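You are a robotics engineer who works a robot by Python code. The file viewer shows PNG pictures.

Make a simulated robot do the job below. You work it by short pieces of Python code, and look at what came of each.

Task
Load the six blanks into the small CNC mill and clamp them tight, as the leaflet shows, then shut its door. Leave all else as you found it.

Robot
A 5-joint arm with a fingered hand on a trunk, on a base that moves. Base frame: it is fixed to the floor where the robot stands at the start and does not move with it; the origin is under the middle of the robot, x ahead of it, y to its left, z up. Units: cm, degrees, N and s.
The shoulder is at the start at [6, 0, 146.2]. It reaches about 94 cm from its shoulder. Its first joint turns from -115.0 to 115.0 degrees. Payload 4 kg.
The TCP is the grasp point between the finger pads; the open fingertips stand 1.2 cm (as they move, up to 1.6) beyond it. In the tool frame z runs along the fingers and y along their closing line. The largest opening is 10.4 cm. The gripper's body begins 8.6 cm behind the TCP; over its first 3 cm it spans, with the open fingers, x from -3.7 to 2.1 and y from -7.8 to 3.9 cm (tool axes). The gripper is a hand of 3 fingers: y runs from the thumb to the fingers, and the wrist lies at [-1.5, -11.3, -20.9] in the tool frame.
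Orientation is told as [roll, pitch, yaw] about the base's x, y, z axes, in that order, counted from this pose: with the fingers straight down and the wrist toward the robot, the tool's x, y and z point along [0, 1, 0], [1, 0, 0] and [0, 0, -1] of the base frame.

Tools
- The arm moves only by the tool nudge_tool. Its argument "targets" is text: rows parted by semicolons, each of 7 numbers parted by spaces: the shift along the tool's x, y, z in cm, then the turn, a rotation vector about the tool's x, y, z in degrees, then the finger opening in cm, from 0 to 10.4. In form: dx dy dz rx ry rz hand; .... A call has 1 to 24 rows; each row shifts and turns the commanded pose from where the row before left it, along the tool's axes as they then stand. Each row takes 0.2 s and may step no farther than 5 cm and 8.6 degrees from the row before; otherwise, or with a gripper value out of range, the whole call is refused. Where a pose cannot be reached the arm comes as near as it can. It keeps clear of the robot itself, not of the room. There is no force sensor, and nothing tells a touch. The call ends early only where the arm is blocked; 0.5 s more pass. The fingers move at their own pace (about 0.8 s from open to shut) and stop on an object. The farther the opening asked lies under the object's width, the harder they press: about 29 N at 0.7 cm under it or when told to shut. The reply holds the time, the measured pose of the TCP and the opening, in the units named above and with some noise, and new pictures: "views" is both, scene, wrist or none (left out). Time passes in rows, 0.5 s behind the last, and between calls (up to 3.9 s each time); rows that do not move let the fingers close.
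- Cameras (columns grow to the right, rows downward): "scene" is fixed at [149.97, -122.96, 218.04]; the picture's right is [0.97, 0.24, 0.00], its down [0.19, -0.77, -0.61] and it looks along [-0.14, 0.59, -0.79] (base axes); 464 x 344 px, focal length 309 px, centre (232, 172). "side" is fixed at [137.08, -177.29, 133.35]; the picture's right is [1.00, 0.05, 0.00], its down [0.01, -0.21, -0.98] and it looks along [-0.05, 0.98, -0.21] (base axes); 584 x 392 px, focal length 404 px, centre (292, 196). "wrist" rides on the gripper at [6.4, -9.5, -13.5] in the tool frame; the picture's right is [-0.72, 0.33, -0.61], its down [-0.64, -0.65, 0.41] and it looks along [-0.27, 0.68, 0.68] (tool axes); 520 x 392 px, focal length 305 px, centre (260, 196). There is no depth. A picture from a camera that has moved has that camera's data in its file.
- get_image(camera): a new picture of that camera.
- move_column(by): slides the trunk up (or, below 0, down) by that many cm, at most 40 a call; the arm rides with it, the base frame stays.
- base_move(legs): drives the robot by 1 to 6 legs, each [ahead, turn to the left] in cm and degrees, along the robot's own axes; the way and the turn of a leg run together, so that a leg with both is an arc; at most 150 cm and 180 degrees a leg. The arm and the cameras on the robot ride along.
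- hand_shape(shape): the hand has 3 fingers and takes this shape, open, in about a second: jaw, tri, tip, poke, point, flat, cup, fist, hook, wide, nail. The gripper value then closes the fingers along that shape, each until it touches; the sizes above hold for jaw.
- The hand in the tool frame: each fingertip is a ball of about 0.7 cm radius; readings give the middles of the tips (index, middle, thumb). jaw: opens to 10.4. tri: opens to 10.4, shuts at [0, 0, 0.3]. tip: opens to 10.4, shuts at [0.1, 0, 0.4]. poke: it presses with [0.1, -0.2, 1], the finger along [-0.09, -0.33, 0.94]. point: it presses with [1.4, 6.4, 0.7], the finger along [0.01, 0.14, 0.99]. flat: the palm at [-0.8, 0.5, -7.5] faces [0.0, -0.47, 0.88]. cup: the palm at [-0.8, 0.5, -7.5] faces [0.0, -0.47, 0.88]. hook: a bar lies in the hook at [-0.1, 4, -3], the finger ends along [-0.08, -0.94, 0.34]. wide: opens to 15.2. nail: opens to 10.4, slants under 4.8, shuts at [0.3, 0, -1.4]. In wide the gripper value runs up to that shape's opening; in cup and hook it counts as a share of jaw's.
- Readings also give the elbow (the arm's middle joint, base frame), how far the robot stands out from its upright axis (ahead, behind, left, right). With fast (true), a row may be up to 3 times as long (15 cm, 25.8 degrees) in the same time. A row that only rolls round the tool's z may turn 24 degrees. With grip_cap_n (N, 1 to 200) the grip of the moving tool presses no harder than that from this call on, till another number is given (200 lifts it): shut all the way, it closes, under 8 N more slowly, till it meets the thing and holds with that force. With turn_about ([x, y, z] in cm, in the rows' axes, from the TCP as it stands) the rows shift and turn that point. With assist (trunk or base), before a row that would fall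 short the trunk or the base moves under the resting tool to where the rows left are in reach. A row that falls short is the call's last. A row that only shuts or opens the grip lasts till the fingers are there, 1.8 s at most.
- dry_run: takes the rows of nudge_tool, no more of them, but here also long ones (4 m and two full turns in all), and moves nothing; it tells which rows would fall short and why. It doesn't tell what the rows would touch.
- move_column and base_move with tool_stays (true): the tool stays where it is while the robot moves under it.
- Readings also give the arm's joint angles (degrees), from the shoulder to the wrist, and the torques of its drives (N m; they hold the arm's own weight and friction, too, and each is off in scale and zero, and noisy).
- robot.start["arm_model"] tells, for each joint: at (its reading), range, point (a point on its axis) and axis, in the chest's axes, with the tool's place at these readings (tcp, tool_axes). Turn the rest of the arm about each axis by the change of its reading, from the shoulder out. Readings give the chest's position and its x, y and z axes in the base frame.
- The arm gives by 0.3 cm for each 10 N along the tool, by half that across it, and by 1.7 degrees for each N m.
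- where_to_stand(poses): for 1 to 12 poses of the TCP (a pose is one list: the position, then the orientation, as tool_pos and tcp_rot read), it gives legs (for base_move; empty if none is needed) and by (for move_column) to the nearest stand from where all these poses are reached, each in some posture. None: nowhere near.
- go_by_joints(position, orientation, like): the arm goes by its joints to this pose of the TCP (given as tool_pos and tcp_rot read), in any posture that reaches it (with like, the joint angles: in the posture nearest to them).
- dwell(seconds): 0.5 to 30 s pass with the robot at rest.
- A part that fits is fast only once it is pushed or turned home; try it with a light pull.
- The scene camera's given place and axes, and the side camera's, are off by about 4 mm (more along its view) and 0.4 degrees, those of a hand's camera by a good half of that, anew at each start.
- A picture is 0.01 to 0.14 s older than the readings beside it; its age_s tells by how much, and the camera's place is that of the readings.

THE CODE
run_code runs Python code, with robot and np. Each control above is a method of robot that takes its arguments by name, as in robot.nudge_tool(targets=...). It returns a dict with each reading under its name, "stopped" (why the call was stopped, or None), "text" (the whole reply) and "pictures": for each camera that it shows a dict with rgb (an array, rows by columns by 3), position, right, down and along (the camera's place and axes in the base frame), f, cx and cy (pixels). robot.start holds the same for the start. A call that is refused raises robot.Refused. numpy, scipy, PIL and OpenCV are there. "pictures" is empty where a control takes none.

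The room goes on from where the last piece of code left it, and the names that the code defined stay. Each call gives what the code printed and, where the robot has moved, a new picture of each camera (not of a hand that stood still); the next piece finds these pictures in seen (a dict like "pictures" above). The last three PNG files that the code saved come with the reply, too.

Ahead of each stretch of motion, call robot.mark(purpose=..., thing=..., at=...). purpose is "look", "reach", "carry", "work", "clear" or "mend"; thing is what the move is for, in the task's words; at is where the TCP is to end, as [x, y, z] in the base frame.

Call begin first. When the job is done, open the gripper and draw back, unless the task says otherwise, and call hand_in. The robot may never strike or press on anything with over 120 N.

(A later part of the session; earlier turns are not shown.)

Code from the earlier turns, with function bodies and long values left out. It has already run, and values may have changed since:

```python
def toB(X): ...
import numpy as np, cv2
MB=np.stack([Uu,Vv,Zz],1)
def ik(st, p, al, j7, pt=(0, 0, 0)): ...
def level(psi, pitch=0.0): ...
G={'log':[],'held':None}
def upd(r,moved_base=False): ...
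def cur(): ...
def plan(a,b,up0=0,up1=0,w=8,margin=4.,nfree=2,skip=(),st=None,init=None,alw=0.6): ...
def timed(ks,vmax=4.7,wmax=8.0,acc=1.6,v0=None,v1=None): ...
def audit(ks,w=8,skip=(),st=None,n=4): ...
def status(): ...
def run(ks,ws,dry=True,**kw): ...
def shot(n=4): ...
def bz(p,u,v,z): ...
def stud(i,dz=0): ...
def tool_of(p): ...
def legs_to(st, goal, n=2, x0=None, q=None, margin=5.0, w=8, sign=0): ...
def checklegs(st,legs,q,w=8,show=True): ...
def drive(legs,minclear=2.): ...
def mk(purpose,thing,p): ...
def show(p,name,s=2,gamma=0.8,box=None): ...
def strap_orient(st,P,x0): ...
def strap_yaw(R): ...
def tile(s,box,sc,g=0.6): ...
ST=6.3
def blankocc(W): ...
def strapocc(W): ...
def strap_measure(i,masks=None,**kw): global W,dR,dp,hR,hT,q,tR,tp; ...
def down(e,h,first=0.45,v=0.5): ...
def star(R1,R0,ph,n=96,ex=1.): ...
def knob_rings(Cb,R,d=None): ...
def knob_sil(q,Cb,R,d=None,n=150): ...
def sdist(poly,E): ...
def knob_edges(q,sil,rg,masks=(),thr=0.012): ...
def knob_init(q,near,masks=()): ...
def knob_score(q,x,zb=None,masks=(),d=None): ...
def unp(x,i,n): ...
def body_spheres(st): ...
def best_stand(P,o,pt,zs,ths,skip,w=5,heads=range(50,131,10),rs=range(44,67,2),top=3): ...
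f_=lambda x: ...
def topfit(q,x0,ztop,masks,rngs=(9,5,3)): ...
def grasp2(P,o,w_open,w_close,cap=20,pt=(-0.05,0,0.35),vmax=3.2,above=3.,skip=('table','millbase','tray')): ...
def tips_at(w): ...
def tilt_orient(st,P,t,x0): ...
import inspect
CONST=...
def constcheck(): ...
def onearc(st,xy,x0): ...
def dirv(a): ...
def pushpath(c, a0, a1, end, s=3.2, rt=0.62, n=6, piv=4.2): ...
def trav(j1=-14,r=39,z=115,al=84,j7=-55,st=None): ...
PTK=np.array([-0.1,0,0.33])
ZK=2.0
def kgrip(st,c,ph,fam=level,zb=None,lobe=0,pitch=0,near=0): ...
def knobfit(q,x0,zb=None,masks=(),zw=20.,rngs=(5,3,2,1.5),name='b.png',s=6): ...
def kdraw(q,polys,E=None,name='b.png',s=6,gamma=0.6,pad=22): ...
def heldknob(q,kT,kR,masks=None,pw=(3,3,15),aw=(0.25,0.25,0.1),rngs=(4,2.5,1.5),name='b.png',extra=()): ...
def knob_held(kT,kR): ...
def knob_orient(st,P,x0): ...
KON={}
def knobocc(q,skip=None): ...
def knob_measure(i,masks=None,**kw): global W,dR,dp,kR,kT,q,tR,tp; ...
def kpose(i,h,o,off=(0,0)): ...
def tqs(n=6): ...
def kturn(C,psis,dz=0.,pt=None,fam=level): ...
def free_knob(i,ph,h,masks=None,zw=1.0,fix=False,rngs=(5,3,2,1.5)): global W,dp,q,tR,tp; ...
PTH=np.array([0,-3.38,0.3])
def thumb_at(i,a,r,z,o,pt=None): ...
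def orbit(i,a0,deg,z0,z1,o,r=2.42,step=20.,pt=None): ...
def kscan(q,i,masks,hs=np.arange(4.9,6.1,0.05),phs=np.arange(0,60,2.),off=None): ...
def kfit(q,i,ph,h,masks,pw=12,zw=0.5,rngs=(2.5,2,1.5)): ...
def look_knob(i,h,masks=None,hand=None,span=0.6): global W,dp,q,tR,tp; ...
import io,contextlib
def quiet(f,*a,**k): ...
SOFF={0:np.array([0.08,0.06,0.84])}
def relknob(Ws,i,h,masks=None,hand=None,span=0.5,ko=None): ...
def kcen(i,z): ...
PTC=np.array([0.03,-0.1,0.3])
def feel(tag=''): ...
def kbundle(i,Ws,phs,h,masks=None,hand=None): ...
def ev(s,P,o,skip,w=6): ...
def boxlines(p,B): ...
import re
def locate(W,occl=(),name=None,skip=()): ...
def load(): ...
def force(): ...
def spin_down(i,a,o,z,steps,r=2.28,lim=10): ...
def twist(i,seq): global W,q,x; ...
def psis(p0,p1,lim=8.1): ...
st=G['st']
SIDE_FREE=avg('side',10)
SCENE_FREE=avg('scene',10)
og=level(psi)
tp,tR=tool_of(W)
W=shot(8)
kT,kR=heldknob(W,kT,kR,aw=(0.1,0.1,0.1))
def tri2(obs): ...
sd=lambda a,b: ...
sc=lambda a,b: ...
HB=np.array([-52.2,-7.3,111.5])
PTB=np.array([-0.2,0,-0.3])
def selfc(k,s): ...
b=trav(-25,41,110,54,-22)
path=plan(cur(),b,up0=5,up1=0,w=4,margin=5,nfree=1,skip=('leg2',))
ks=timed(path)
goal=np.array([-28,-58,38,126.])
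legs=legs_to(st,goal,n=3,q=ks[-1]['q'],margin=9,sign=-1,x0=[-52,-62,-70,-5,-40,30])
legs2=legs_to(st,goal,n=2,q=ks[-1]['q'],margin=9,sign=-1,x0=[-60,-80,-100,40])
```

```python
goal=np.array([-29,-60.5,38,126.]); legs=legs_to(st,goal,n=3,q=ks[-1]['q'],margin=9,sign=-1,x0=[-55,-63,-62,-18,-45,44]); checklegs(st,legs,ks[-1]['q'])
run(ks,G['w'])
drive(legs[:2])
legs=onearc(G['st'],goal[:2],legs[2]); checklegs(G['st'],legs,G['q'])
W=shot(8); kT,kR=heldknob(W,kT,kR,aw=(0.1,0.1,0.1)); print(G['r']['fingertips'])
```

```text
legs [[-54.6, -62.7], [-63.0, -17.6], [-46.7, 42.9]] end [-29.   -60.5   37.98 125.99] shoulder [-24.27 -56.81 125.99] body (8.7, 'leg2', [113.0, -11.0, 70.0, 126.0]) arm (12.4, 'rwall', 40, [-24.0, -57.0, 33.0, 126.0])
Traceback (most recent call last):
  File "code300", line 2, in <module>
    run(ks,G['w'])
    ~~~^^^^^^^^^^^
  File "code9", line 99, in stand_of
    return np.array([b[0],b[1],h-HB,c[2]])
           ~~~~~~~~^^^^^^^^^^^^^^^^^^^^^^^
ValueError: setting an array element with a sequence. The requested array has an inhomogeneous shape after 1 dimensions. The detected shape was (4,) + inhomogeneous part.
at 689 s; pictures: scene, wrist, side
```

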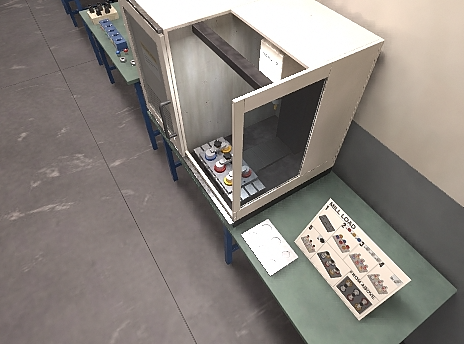

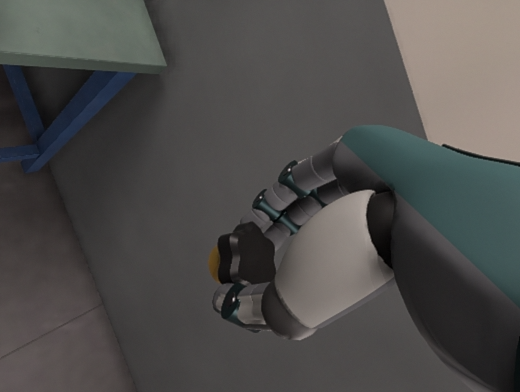

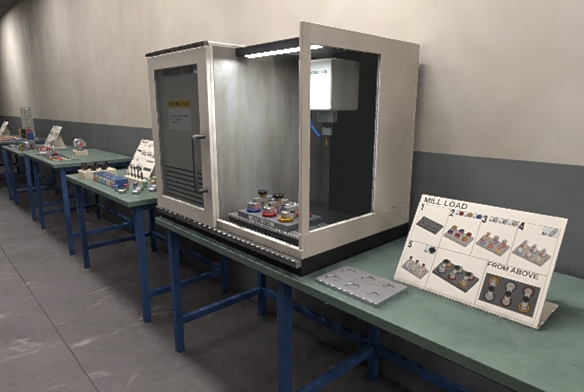

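```python
HBAR=HB.copy(); HB=float(np.degrees(np.arctan2(MB[1,0],MB[0,0]))); print(HB)
print(G['cp'],ks[-1]['p'],G['w'],G['r']['time'],G['st'],G['q'],G.get('alj'))
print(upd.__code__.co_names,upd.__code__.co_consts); 
print(open('now.json').read()[:1500])
import types
used={}
for n,f in list(globals().items()):
    if isinstance(f,types.FunctionType):
        for g in f.__code__.co_names:
            if g in globals() and not callable(globals()[g]) and not isinstance(globals()[g],types.ModuleType): used.setdefault(g,[]).append(n)
print({g:v[:3] for g,v in used.items()})
```

```text
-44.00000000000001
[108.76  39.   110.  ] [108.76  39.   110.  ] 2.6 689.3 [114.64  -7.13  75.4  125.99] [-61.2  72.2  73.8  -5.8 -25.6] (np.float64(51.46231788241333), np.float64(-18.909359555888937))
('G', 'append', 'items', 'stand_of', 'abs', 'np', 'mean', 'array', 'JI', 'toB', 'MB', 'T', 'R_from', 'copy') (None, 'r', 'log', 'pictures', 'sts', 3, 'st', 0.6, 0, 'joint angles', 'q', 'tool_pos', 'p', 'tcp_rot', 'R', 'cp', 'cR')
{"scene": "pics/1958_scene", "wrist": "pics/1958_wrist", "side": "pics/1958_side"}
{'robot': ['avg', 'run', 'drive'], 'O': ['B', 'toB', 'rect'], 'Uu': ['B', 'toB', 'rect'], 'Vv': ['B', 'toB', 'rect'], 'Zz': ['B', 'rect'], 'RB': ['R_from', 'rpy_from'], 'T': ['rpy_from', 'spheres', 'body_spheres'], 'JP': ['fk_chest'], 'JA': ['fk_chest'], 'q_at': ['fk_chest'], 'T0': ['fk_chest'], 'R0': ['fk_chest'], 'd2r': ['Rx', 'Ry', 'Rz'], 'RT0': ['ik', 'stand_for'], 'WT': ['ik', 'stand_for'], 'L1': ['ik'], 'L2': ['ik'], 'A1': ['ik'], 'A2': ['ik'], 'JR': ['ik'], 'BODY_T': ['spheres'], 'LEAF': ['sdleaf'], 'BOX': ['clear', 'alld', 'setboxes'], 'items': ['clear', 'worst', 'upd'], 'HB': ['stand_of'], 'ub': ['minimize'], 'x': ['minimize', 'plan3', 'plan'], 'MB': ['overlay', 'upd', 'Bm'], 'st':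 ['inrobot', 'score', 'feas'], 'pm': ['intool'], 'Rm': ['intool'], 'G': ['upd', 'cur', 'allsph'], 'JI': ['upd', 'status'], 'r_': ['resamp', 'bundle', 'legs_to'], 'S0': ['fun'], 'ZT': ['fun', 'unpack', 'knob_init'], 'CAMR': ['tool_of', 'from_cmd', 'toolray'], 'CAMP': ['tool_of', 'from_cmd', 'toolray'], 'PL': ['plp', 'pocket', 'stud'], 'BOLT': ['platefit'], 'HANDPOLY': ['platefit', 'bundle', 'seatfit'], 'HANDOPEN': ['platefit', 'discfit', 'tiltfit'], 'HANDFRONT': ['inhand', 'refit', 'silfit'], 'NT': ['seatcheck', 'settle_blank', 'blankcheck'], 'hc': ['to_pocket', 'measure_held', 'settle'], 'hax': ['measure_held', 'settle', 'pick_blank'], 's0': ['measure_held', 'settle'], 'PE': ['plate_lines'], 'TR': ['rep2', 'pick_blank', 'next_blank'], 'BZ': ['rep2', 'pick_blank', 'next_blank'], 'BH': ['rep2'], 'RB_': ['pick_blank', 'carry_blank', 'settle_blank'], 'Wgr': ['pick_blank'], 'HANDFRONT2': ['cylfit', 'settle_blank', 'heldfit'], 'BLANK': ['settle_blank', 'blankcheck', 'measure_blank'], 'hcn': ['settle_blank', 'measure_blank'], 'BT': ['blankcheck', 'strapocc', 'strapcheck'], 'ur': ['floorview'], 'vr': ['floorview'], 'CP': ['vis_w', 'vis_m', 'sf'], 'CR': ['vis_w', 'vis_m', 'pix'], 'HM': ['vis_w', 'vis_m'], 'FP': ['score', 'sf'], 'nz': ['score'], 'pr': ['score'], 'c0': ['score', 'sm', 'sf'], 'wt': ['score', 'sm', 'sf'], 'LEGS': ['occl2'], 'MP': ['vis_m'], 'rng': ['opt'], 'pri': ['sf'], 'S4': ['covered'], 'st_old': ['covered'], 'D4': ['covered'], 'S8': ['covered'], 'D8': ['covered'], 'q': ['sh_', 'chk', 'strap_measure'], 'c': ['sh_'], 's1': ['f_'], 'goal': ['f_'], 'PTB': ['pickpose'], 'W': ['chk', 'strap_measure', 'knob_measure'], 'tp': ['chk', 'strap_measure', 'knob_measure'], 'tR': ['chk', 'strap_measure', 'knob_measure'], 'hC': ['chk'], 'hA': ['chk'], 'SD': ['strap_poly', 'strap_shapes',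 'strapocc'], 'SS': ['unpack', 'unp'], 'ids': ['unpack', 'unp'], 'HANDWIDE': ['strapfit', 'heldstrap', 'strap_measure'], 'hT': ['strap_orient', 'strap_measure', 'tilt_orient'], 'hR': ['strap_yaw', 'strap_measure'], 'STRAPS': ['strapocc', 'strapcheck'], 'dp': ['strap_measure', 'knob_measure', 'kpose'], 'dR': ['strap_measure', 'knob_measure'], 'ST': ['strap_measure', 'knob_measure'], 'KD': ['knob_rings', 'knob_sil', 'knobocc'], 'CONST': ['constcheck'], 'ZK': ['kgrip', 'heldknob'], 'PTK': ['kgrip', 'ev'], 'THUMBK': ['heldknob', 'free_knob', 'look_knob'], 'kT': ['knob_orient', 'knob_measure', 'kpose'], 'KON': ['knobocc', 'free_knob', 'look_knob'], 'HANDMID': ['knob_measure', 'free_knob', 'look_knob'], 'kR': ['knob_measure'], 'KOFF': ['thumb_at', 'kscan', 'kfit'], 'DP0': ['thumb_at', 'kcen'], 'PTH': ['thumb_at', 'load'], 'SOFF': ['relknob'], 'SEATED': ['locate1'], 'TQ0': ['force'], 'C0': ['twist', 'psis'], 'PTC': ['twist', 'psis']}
at 689 s; pictures: none, as the robot has not moved
```

```python
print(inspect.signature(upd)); cp_,cR_=G['cp'].copy(),G['cR'].copy()
upd(G['r']); G['cp'],G['cR']=cp_,cR_; status(); print(cur())
for n in ['HB','MB','O','Uu','Vv','Zz','RB','T','LEAF','CAMR','CAMP','BOLT','NT','BODY_T','JI']:
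    try: CONST[n]=np.array(globals()[n],float).copy() if n!='JI' else None
    except Exception: pass
CONST={k_:v for k_,v in CONST.items() if v is not None and k_!='T'}
assert abs(G['st'][2]-75.4)<0.5 and np.linalg.norm(G['p']-G['cp'])<0.6
checklegs(G['st'],legs,G['q'])
drive(legs[:2])
legs=onearc(G['st'],goal[:2],legs[2]); checklegs(G['st'],legs,G['q'])
W=shot(8); kT,kR=heldknob(W,kT,kR,aw=(0.1,0.1,0.1)); print(G['r']['fingertips'])
```

```text
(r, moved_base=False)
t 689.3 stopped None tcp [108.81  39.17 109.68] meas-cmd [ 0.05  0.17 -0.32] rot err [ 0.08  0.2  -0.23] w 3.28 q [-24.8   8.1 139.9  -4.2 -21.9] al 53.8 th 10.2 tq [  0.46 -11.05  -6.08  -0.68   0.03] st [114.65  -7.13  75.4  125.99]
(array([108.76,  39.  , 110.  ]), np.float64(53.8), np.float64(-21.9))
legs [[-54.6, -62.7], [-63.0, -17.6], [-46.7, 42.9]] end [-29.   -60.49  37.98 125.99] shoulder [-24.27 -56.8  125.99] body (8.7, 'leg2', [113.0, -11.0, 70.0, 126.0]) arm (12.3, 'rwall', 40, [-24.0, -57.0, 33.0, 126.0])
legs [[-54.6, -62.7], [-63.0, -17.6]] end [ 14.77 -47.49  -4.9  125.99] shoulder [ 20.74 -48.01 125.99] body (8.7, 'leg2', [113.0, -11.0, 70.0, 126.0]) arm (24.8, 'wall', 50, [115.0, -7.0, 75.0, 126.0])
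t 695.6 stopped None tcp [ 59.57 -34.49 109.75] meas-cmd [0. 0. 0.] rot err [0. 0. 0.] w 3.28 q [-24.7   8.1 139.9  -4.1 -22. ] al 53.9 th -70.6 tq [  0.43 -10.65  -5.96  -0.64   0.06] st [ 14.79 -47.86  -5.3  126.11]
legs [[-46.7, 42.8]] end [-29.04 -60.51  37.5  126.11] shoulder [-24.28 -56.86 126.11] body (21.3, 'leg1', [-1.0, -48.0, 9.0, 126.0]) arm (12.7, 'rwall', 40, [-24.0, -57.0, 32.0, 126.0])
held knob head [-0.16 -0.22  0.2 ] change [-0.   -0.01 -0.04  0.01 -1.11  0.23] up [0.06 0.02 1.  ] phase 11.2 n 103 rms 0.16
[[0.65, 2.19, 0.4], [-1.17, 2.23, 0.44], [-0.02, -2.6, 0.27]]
at 696 s; pictures: scene, wrist, side, b.png
```

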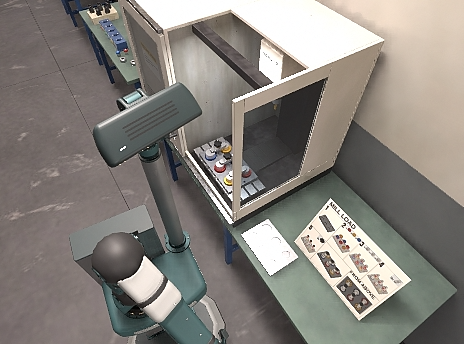

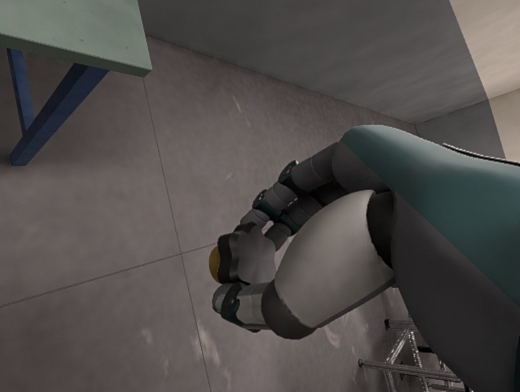

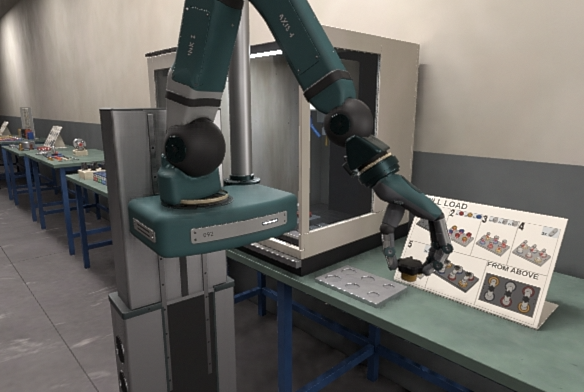

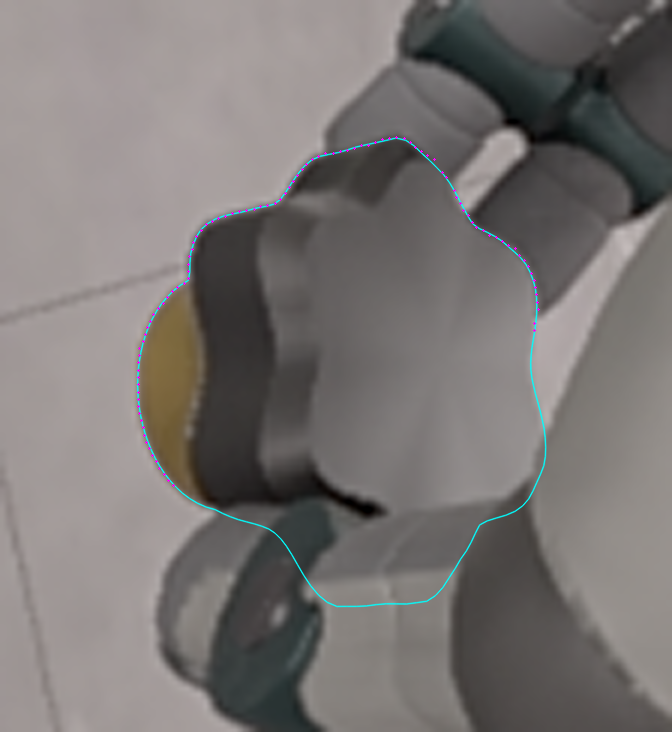

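```python
drive(legs); st=G['st']
P=stud(2,ST+0.9); oo=knob_orient(st,P,og); k=ik(st,P,*oo,kT); print(oo,k['az']-90,k['D'])
path=plan(cur(),(k['p'],*oo),up0=0,up1=5,w=4,margin=5,nfree=1); ks=timed(path); m=audit(ks,4,skip=('stud3','s3')); assert m>2.5 and all(k_['ok'] for k_ in ks)
run(ks,G['w'])
e=knob_measure(2,aw=(0.2,0.2,0.1))
```

```text
legs [[-46.7, 42.8]] end [-29.04 -60.51  37.5  126.11] shoulder [-24.28 -56.86 126.11] body (21.3, 'leg1', [-1.0, -48.0, 9.0, 126.0]) arm (14.2, 'rwall', 44, [-24.0, -57.0, 32.0, 126.0])
t 698.8 stopped None tcp [ -4.94 -20.12 109.72] meas-cmd [0. 0. 0.] rot err [0. 0. 0.] w 3.28 q [-24.6   8.1 139.9  -4.  -22. ] al 54.0 th -27.4 tq [  0.53 -11.08  -5.91  -0.72   0.  ] st [-28.95 -60.44  38.   125.95]
[ 50.25 -22.62] -6.493234256968137 58.70886067614093
rows 11 ok True lim 9.1 Dmax 58.7 self 12.7 [('bBR', (3.9, 10, 71)), ('bFR', (4.4, 10, 71)), ('rwall', (5.1, 3, 50)), ('kn2', (5.3, 10, 37))]
t 701.5 stopped None tcp [-16.57  13.54 101.85] meas-cmd [-0.31  0.03  0.08] rot err [-0.04  0.23 -0.09] w 3.31 q [-46.   53.8  77.6   8.9 -22.2] al 50.3 th -6.0 tq [  0.26 -21.7   -7.84  -0.83   0.  ] st [-28.95 -60.43  38.   125.95]
platefit [ 0.    0.01  0.   -0.18  0.06 -0.  ] n 218 237 rms 0.36
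held knob head [-0.18 -0.28  0.19] change [-0.02 -0.06 -0.01 -0.58 -0.98  1.28] up [-0.01 -0.01  1.  ] phase 14.5 n 99 rms 0.23
hub bottom - stud foot [-0.18  0.1   7.29] tool-cmd [-0.23  0.13  0.07]
at 701 s; pictures: scene, wrist, side, a.png, b.png
```

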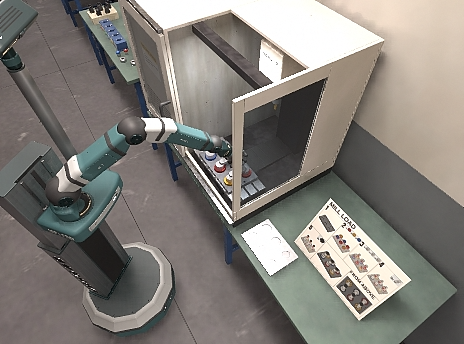

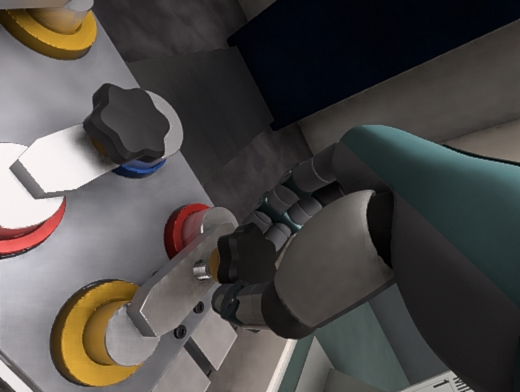

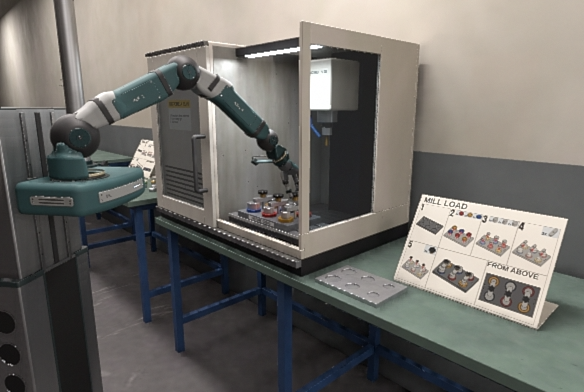

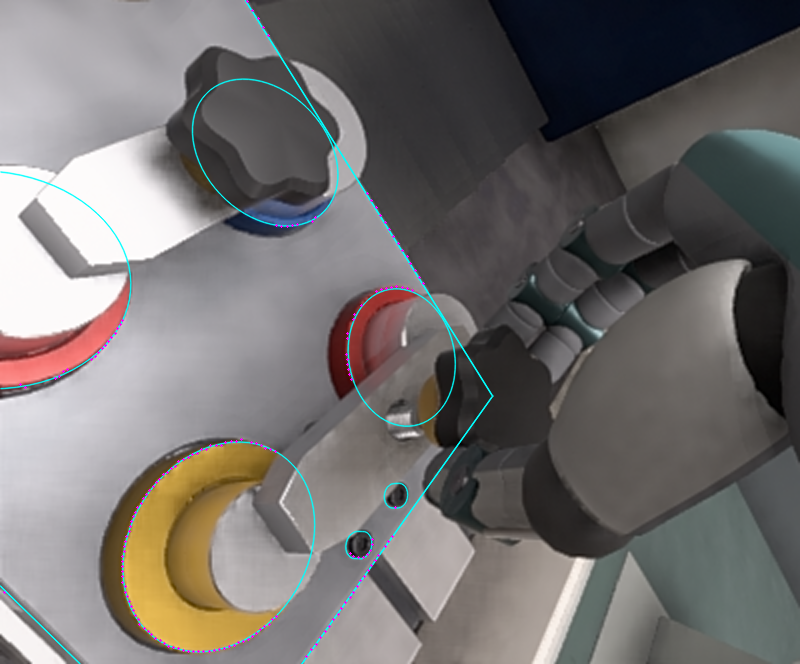

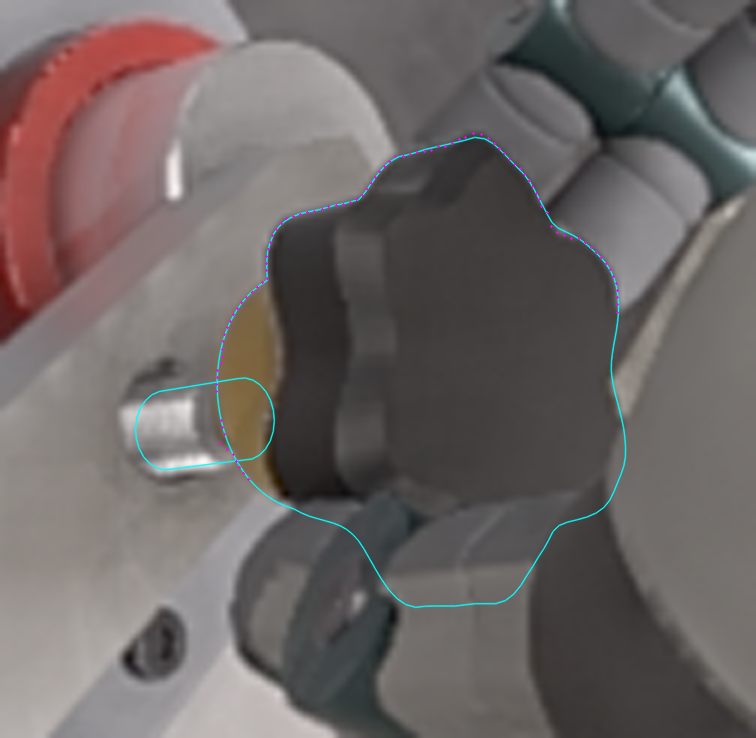

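```python
KOFF=np.array([-0.04,-0.04,0]); oo=knob_orient(st,P,oo)
run([kpose(2,ST+0.5,oo,KOFF[:2]),kpose(2,ST+0.15,oo,KOFF[:2])],G['w'])
e=knob_measure(2,aw=(0.2,0.2,0.1))
if np.hypot(*(e[:2]-KOFF[:2]))<0.2:
    run([kpose(2,ST+0.05,oo,KOFF[:2]),kpose(2,ST-0.25,oo,KOFF[:2]),kpose(2,ST-0.55,oo,KOFF[:2])],G['w'])
    e=knob_measure(2,aw=(0.2,0.2,0.1)); feel()
```

```text
t 702.4 stopped None tcp [-16.19  13.39 101.02] meas-cmd [-0.1  -0.02  0.09] rot err [ 0.19 -0.1   0.23] w 3.31 q [-45.8  54.7  76.9   9.6 -21.7] al 51.2 th -6.2 tq [  0.36 -21.48  -8.01  -0.87   0.03] st [-28.94 -60.43  38.   125.95]
platefit [-0.   -0.   -0.   -0.19  0.03 -0.13] n 206 226 rms 0.39
held knob head [-0.19 -0.27  0.18] change [-0.01  0.01 -0.01  0.4   0.09 -0.85] up [-0.    0.01  1.  ] phase 14.7 n 100 rms 0.27
hub bottom - stud foot [ 0.05 -0.11  6.52] tool-cmd [-0.15  0.07  0.13]
t 703.4 stopped None tcp [-16.37  13.48 100.48] meas-cmd [-0.19  0.01  0.32] rot err [ 0.29 -0.09  0.35] w 3.35 q [-45.9  55.5  76.8   8.8 -21.6] al 51.1 th -6.1 tq [  1.92 -18.59  -5.39  -0.03  -0.1 ] st [-28.94 -60.43  38.   125.95]
platefit [-0.    0.    0.   -0.15  0.08 -0.06] n 197 220 rms 0.37
held knob head [-0.22 -0.26  0.15] change [-0.04  0.01 -0.02 -0.98  0.19 -1.4 ] up [ 0. -0.  1.] phase 16.3 n 101 rms 0.26
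hub bottom - stud foot [-0.08 -0.    5.91] tool-cmd [-0.21  0.07  0.25]
     tq [  1.92 -18.59  -5.39  -0.03  -0.1 ] tips [[0.62, 2.26, 0.39], [-1.17, 2.23, 0.44], [-0.06, -2.63, 0.32]]
at 703 s; pictures: scene, wrist, side, a.png, b.png
```

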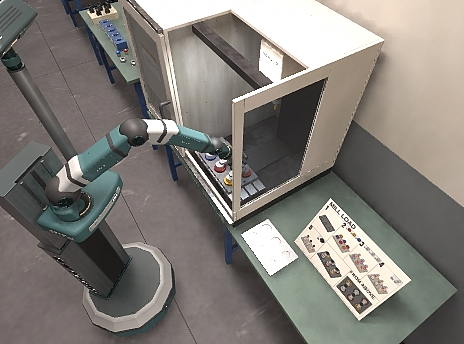

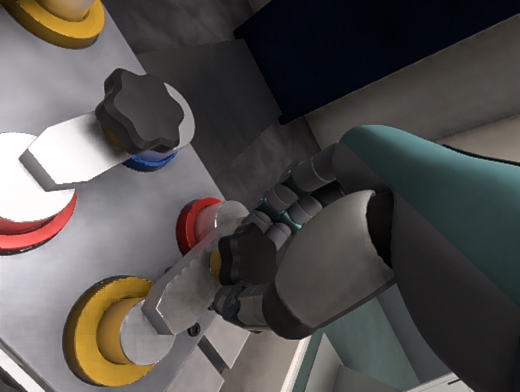

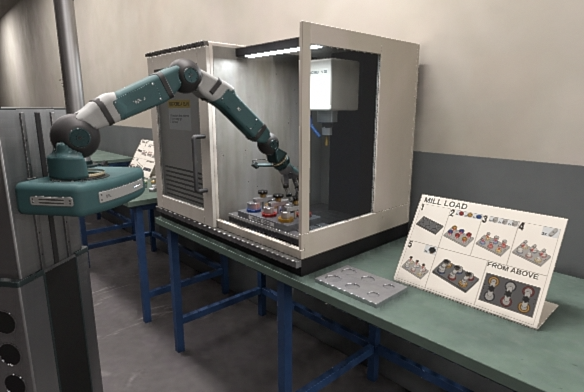

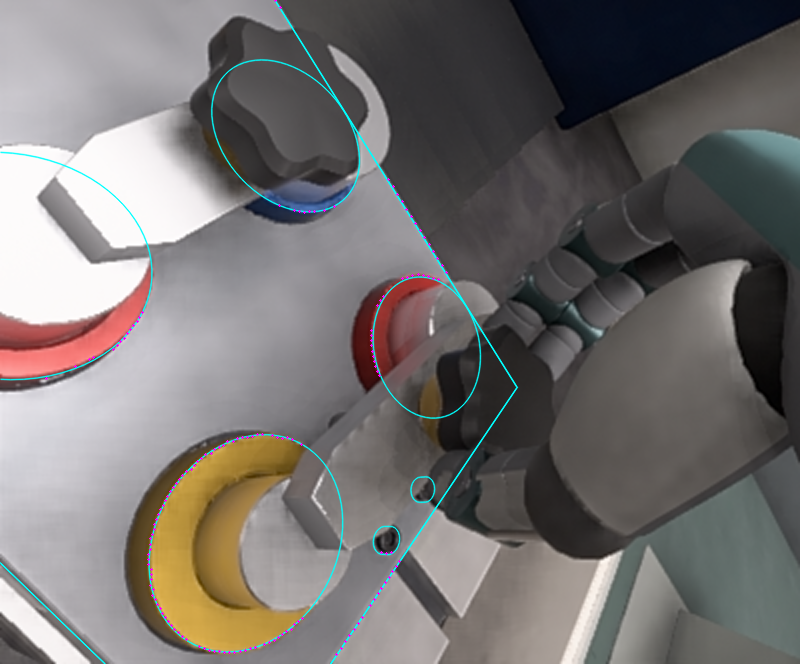

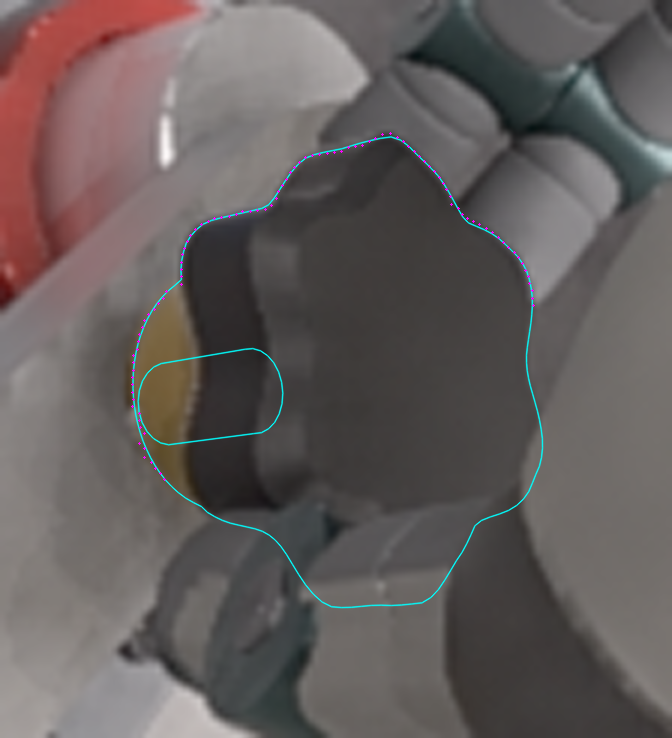

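```python
hc=kT+kR[:,2]*ZK; C0=G['cp']+G['cR']@hc+[-0.05,0,0.08]
mk('work','star knob',C0)
run(kturn(C0,[15,10,5,0]),G['w'],grip_cap_n=8)
e=knob_measure(2,aw=(0.03,0.03,0.03),rngs=(7,4,2.5,1.5)); feel()
ph=np.degrees(np.arctan2((tR@kR)[1,0],(tR@kR)[0,0]))%60
```

```text
t 704.5 stopped None tcp [-16.25  13.46 100.4 ] meas-cmd [-0.13 -0.09  0.1 ] rot err [-0.22 -0.17  0.29] w 3.37 q [-44.6  55.9  75.4  12.   -0.2] al 53.3 th -7.4 tq [  1.25 -20.95  -6.9   -0.31  -0.02] st [-28.94 -60.42  38.   125.95]
platefit [-0.01  0.01  0.01  0.03  0.07 -0.07] n 146 176 rms 0.34
held knob head [-0.1  -0.19  0.16] change [  0.13   0.07   0.01  -0.06 -14.11  -0.94] up [-0.01 -0.    1.  ] phase 59.0 n 88 rms 0.19
hub bottom - stud foot [-0.   -0.05  5.89] tool-cmd [ 0.   -0.07  0.16]
     tq [  1.25 -20.95  -6.9   -0.31  -0.02] tips [[0.71, 2.29, 0.41], [-1.08, 2.33, 0.35], [0.0, -2.61, 0.29]]
at 705 s; pictures: scene, wrist, side, a.png, b.png
```

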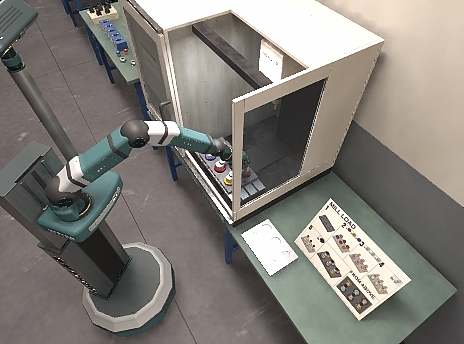

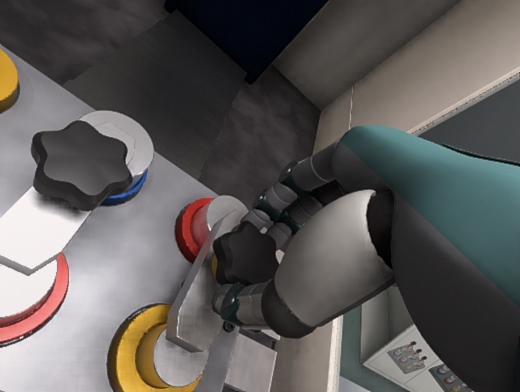

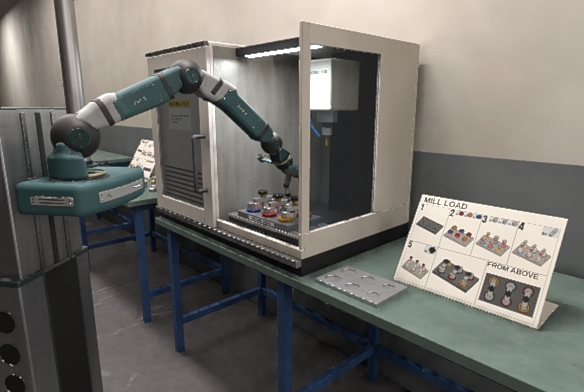

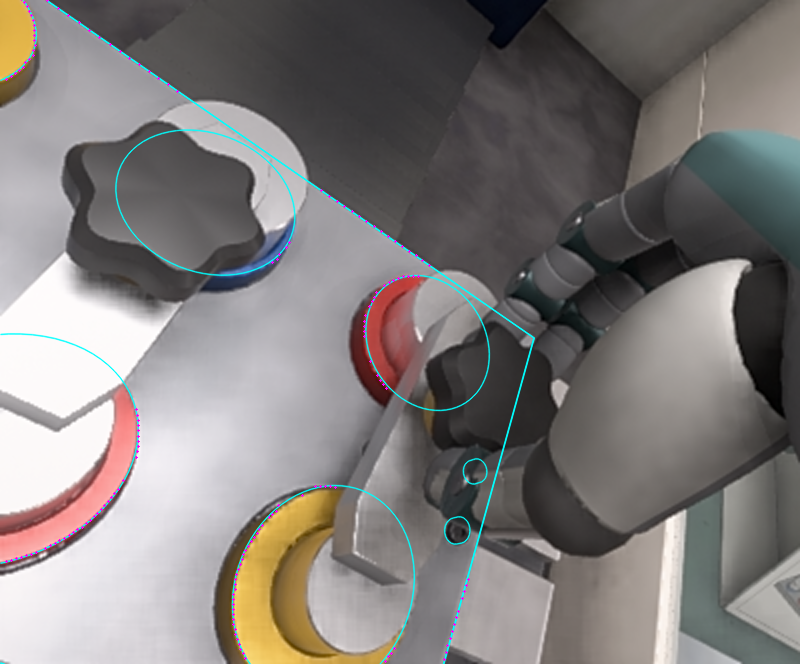

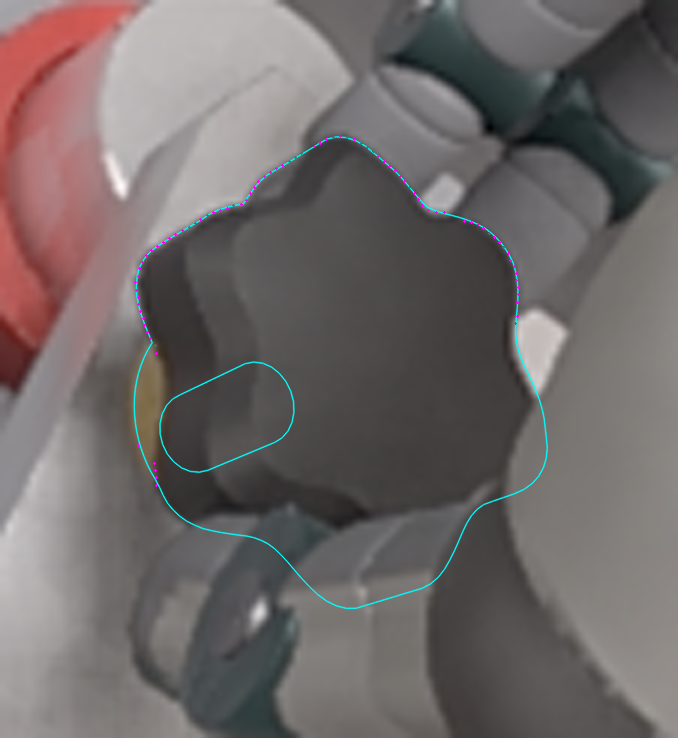

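```python
G['held']=None; DP0=np.array([-0.1,0.02,0.1]); KON[2]=(5.89,ph); o0=level(0); a0=-93.
SOFF[2]=np.array([-0.02,-0.05,-4.0]); x,q=relknob(G['shots'][-1],2,5.85)
ks=[thumb_at(2,a0-3,2.8,7.82,o0),thumb_at(2,a0-3,2.45,7.82,o0)]+orbit(2,a0,360,7.82,7.7,o0,r=2.36,step=22.5)+orbit(2,a0,1440,7.7,7.3,o0,r=2.28,step=24)
m=audit(ks,5.2,skip=('stud3',)); assert m>1 and all(k_['ok'] for k_ in ks)
mk('work','star knob',ks[-1]['p']); run(ks,5.2); feel()
W=shot(8); KON[2]=(5.4,0); x,q=relknob(W,2,5.45)
```

```text
t 704 strap shift [-0.  0.] yaw -4.1 knob off [-0.03 -0.05] phase 59.1 hub bottom 5.88 n 102 rms 0.18
rows 78 ok True lim 52.9 Dmax 65.0 self 16.6 [('s3', (1.3, 76, 35)), ('bBR', (2.4, 76, 35)), ('bFR', (3.0, 77, 55)), ('kn2', (4.4, 5, 56))]
t 722.5 stopped None tcp [-15.69  14.08  99.82] meas-cmd [-0.09 -0.27 -0.09] rot err [0.02 0.1  0.11] w 5.31 q [-44.3  57.8  73.   12.1   0.1] al 52.9 th -7.7 tq [  0.16 -22.59  -8.68  -1.15   0.06] st [-28.93 -60.42  38.01 125.97]
     tq [  0.16 -22.59  -8.68  -1.15   0.06] tips [[0.53, 3.2, 0.38], [-1.06, 3.25, 0.37], [0.08, -3.61, 0.25]]
t 722 strap shift [-0.   -0.02] yaw -4.0 knob off [-0.03 -0.06] phase 40.1 hub bottom 5.31 n 117 rms 0.28
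at 723 s; pictures: scene, wrist, side, c.png, b.png
```

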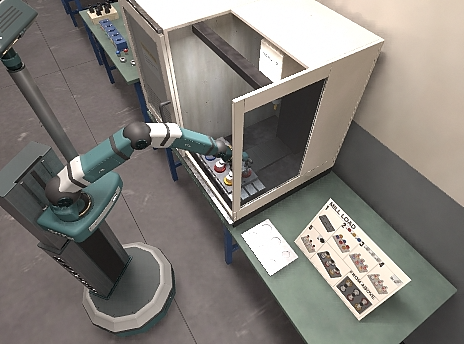

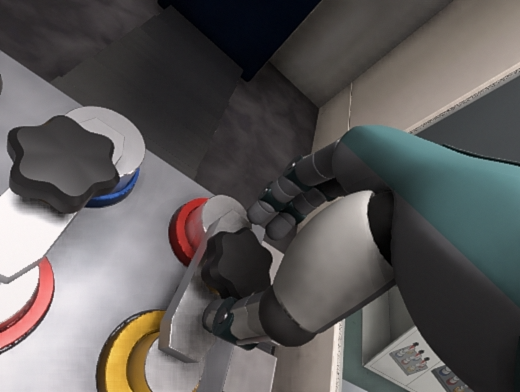

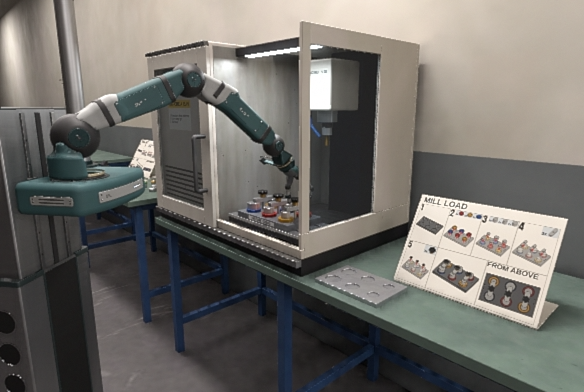

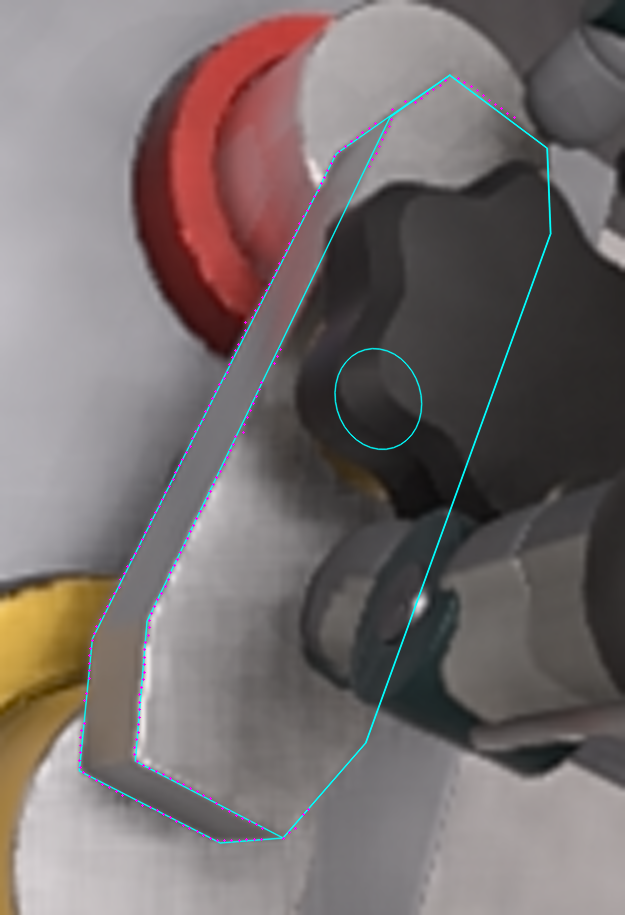

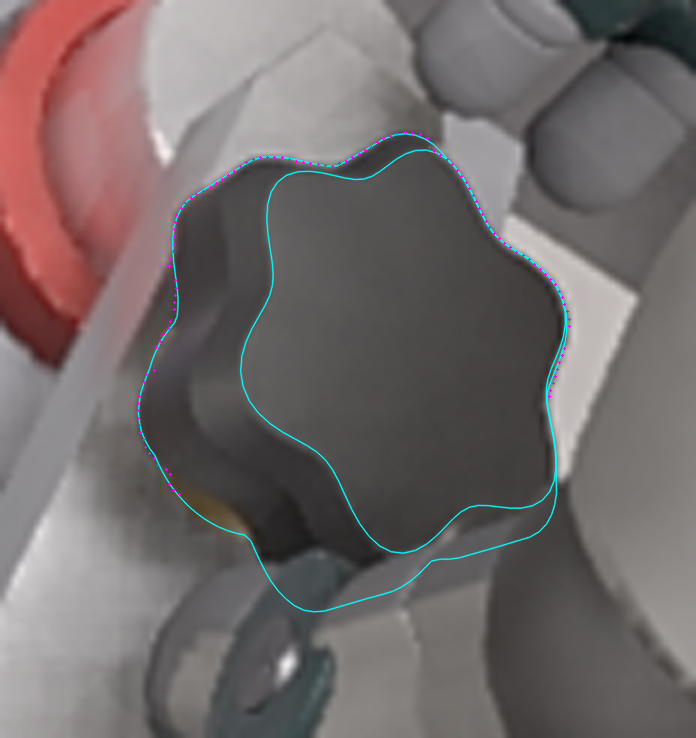

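```python
TQ0=np.array([0.5,-22,-8,-0.85,0.])
a,z=spin_down(2,a0,o0,7.28,[45])
W=shot(8); x,q=relknob(W,2,5.3,span=0.25,masks=[np.array([[200,290],[216,279],[262,274],[274,250],[330,200],[520,120],[520,330],[300,342],[250,340],[200,335]],float)])
```

```text
a 222 thumb [ 0.08 -0.23 -0.05] tq [  0.68 -23.66  -8.95  -1.8    0.08] F [ 0.3 -4.5]
t 723 strap shift [-0.03  0.06] yaw -4.1 knob off [-0.04 -0.04] phase 20.5 hub bottom 5.30 n 44 rms 0.15
at 724 s; pictures: scene, wrist, side, c.png, b.png
```

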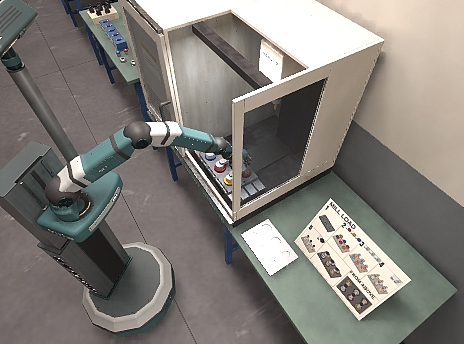

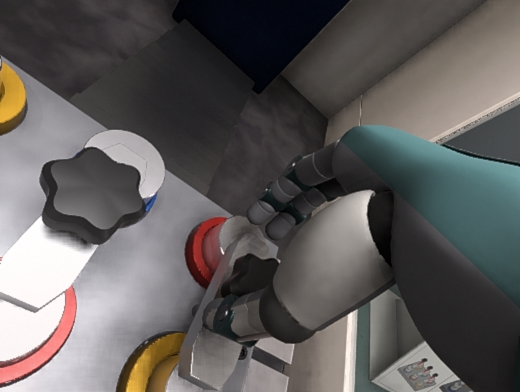

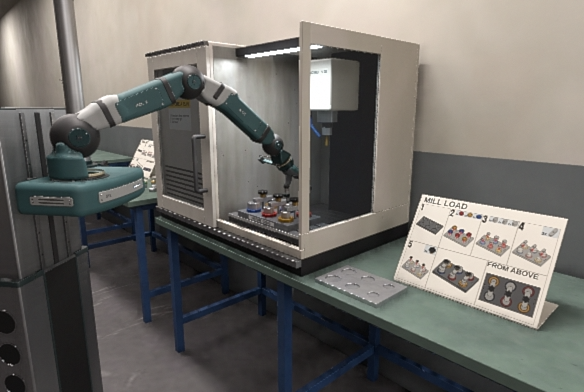

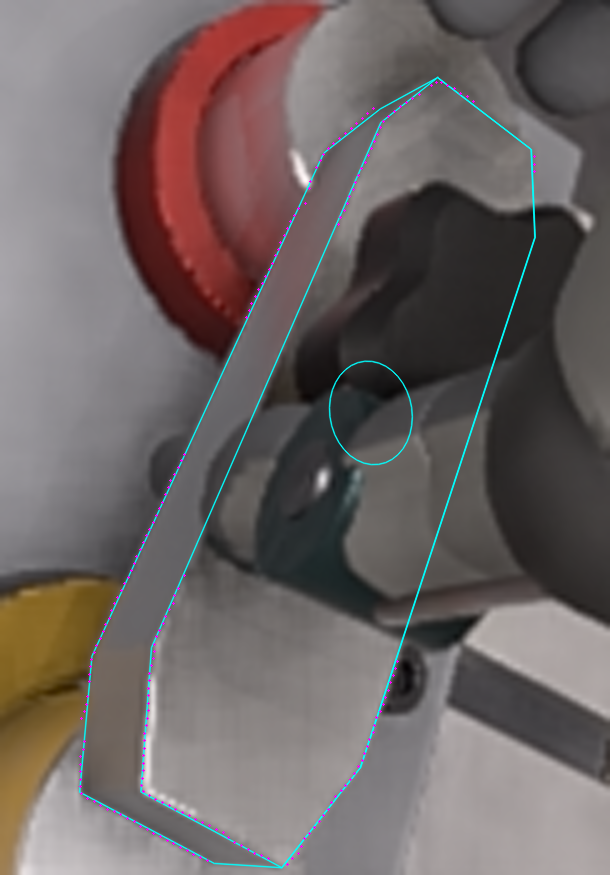

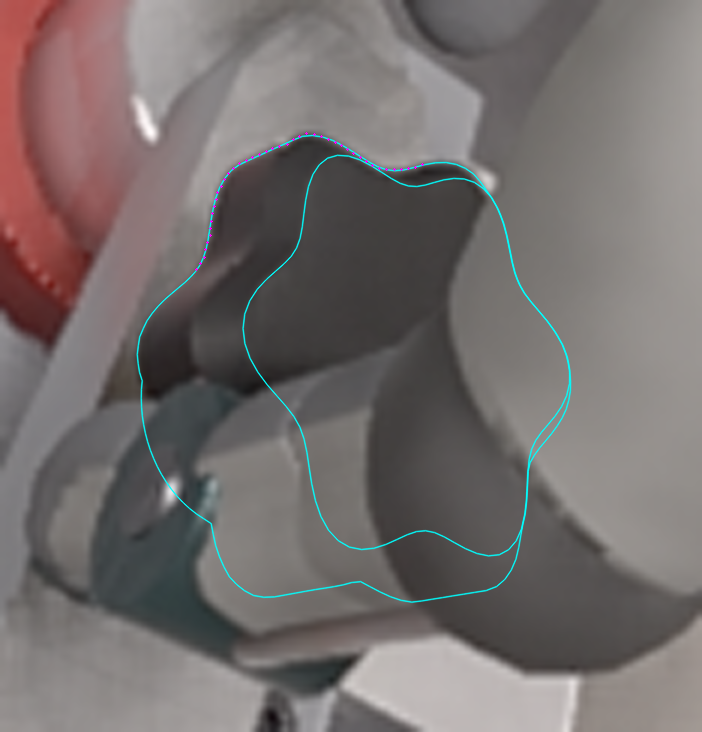

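```python
KON[2]=(5.25,x[2]); zc=5.18+ZK; psi=25.5
C0=kcen(2,zc)
th=G['cp']+G['cR']@PTH+DP0-stud(2)-KOFF; ac=np.degrees(np.arctan2(th[1],th[0])); rc=np.hypot(*th[:2])
ke=ik(st,C0,*level(psi),PTC); te=ke['p']+ke['R']@PTH+DP0-stud(2)-KOFF; ae=np.degrees(np.arctan2(te[1],te[0])); print(ac,ae)
ks=[thumb_at(2,ac,3.3,th[2],o0)]+[thumb_at(2,ac+(ae-ac)*f,3.3+0.2*np.sin(np.pi*f),th[2]+(te[2]-th[2])*f,level(psi*f)) for f in (0.22,0.45,0.67,0.86)]+[ke]
m=audit(ks,5.2,skip=('stud3',)); print([np.round([np.hypot(*(k['p']+k['R']@t+DP0-stud(2))[:2]) for t in tips_at(5.2)],1) for k in ks])
mk('work','star knob',C0); run(ks,[5.2]*3+[5.5]*3)
W=shot(8); x,q=relknob(W,2,5.2,span=0.25); tp,tR=tool_of(q); dp=tp-W['cp']; print(dp)
C0=stud(2,5.18+ZK)+[x[0],x[1],0]-0.5*(dp+DP0)
k0=ik(st,C0,*level(psi),PTC); run([k0,k0],[5.5,2.2],grip_cap_n=29); feel('closed')
twist(2,[psis(psi,4,7),psis(4,-17,7)])
```

```text
-137.9913241070526 -70.13316232006996
rows 6 ok True lim 66.0 Dmax 60.3 self 16.6 [('s3', (1.0, 5, 35)), ('bBR', (2.1, 5, 35)), ('bFR', (2.7, 3, 55)), ('kn2', (3.7, 5, 40))]
[array([5. , 4.3, 3.3]), array([4.5, 3.8, 3.4]), array([4. , 3.4, 3.5]), array([3.6, 3.3, 3.4]), array([3.4, 3.4, 3.3]), array([3.4, 3.5, 3.2])]
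t 725.5 stopped None tcp [-16.2   13.41  99.61] meas-cmd [-0.13  0.07 -0.17] rot err [-0.11  0.03  0.22] w 5.42 q [-46.3  55.3  80.2   2.8 -32.7] al 48.3 th -5.7 tq [  0.32 -21.26  -7.34  -0.76   0.05] st [-28.94 -60.43  38.01 125.96]
t 726 strap shift [-0.02  0.12] yaw -3.8 knob off [-0.01 -0.06] phase 20.3 hub bottom 5.23 n 100 rms 0.38
[-0.12 -0.04 -0.29]
t 727.0 stopped None tcp [-16.15  13.51  99.73] meas-cmd [-0.09  0.04 -0.24] rot err [0.07 0.09 0.02] w 3.04 q [-46.3  55.4  79.5   3.3 -32.5] al 48.2 th -5.7 tq [ -1.18 -22.18  -7.5   -0.78  -0.02] st [-28.94 -60.43  38.01 125.96]
    closed tq [ -1.18 -22.18  -7.5   -0.78  -0.02] tips [[0.67, 2.24, 0.34], [-1.13, 2.18, 0.25], [0.0, -2.44, 0.33]]
    psi 4 tq [  4.6  -23.2   -8.2   -1.03  -0.05] tips [[0.52, 2.27, 0.41], [-1.09, 2.1, 0.34], [0.0, -2.44, 0.33]]
t 728 strap shift [-0.05  0.09] yaw -3.9 knob off [-0.04 -0.05] phase 58.9 hub bottom 5.29 n 114 rms 0.23
    psi -17 tq [  2.91 -22.49  -8.    -1.21   0.11] tips [[0.59, 2.26, 0.47], [-1.09, 2.1, 0.34], [-0.03, -2.51, 0.24]]
t 730 strap shift [-0.05  0.05] yaw -4.4 knob off [-0.04 -0.05] phase 38.9 hub bottom 5.32 n 113 rms 0.25
at 730 s; pictures: scene, wrist, side, c.png, b.png
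```

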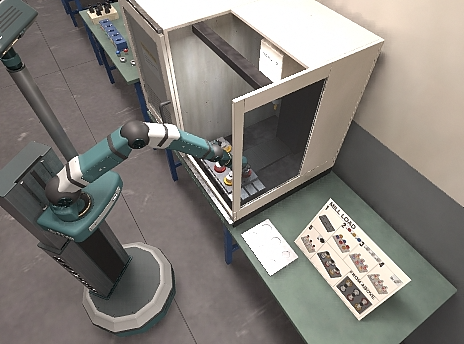

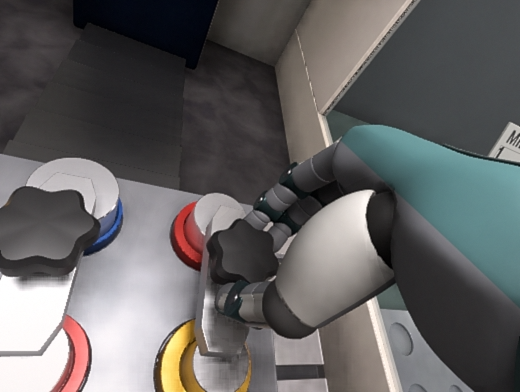

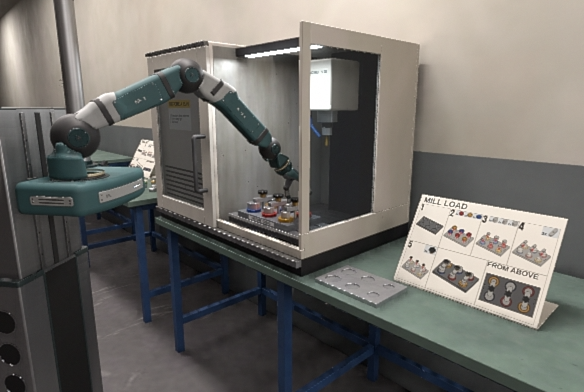

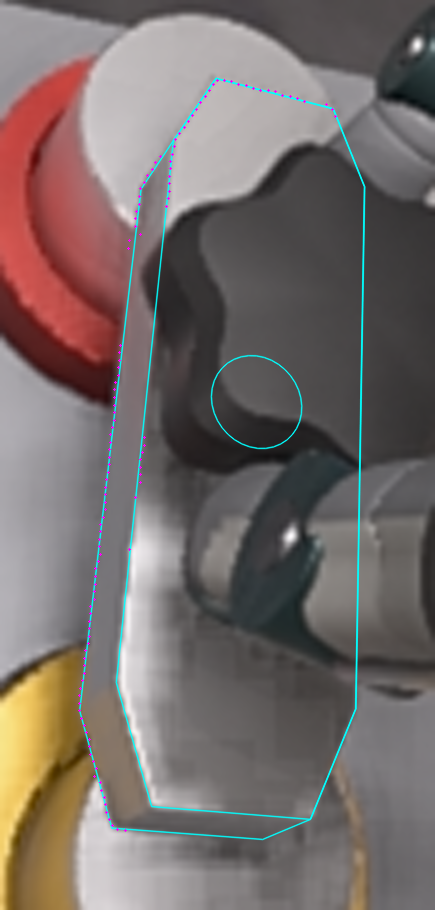

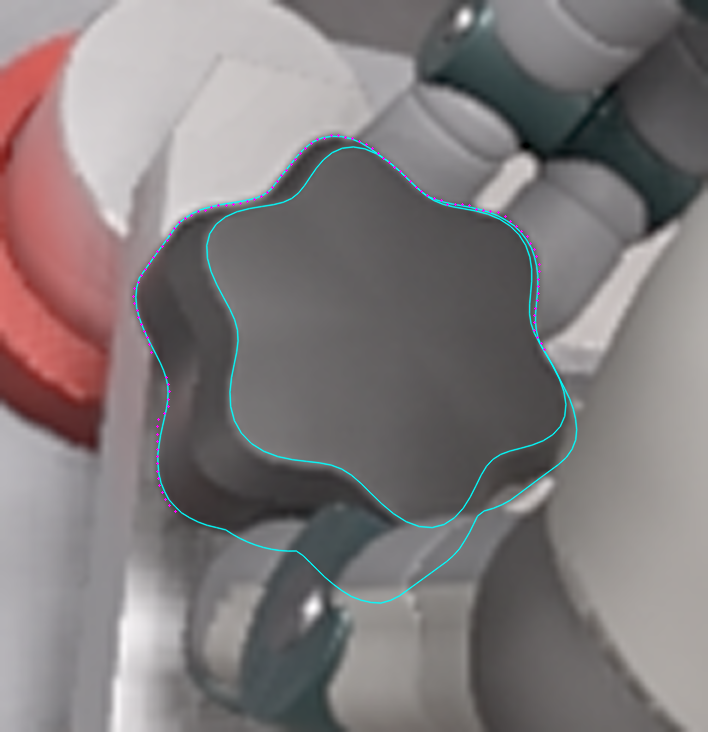

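```python
twist(2,[psis(-17,-34.5,7.5)])
```

```text
psi -34 tq [ -0.55 -22.84  -9.74  -2.09   0.33] tips [[0.59, 2.26, 0.47], [-1.21, 1.98, 0.28], [-0.24, -2.51, 0.24]]
t 731 strap shift [0.03 0.05] yaw -4.5 knob off [-0.03 -0.05] phase 26.9 hub bottom 5.27 n 115 rms 0.20
at 731 s; pictures: scene, wrist, side, c.png, b.png
```

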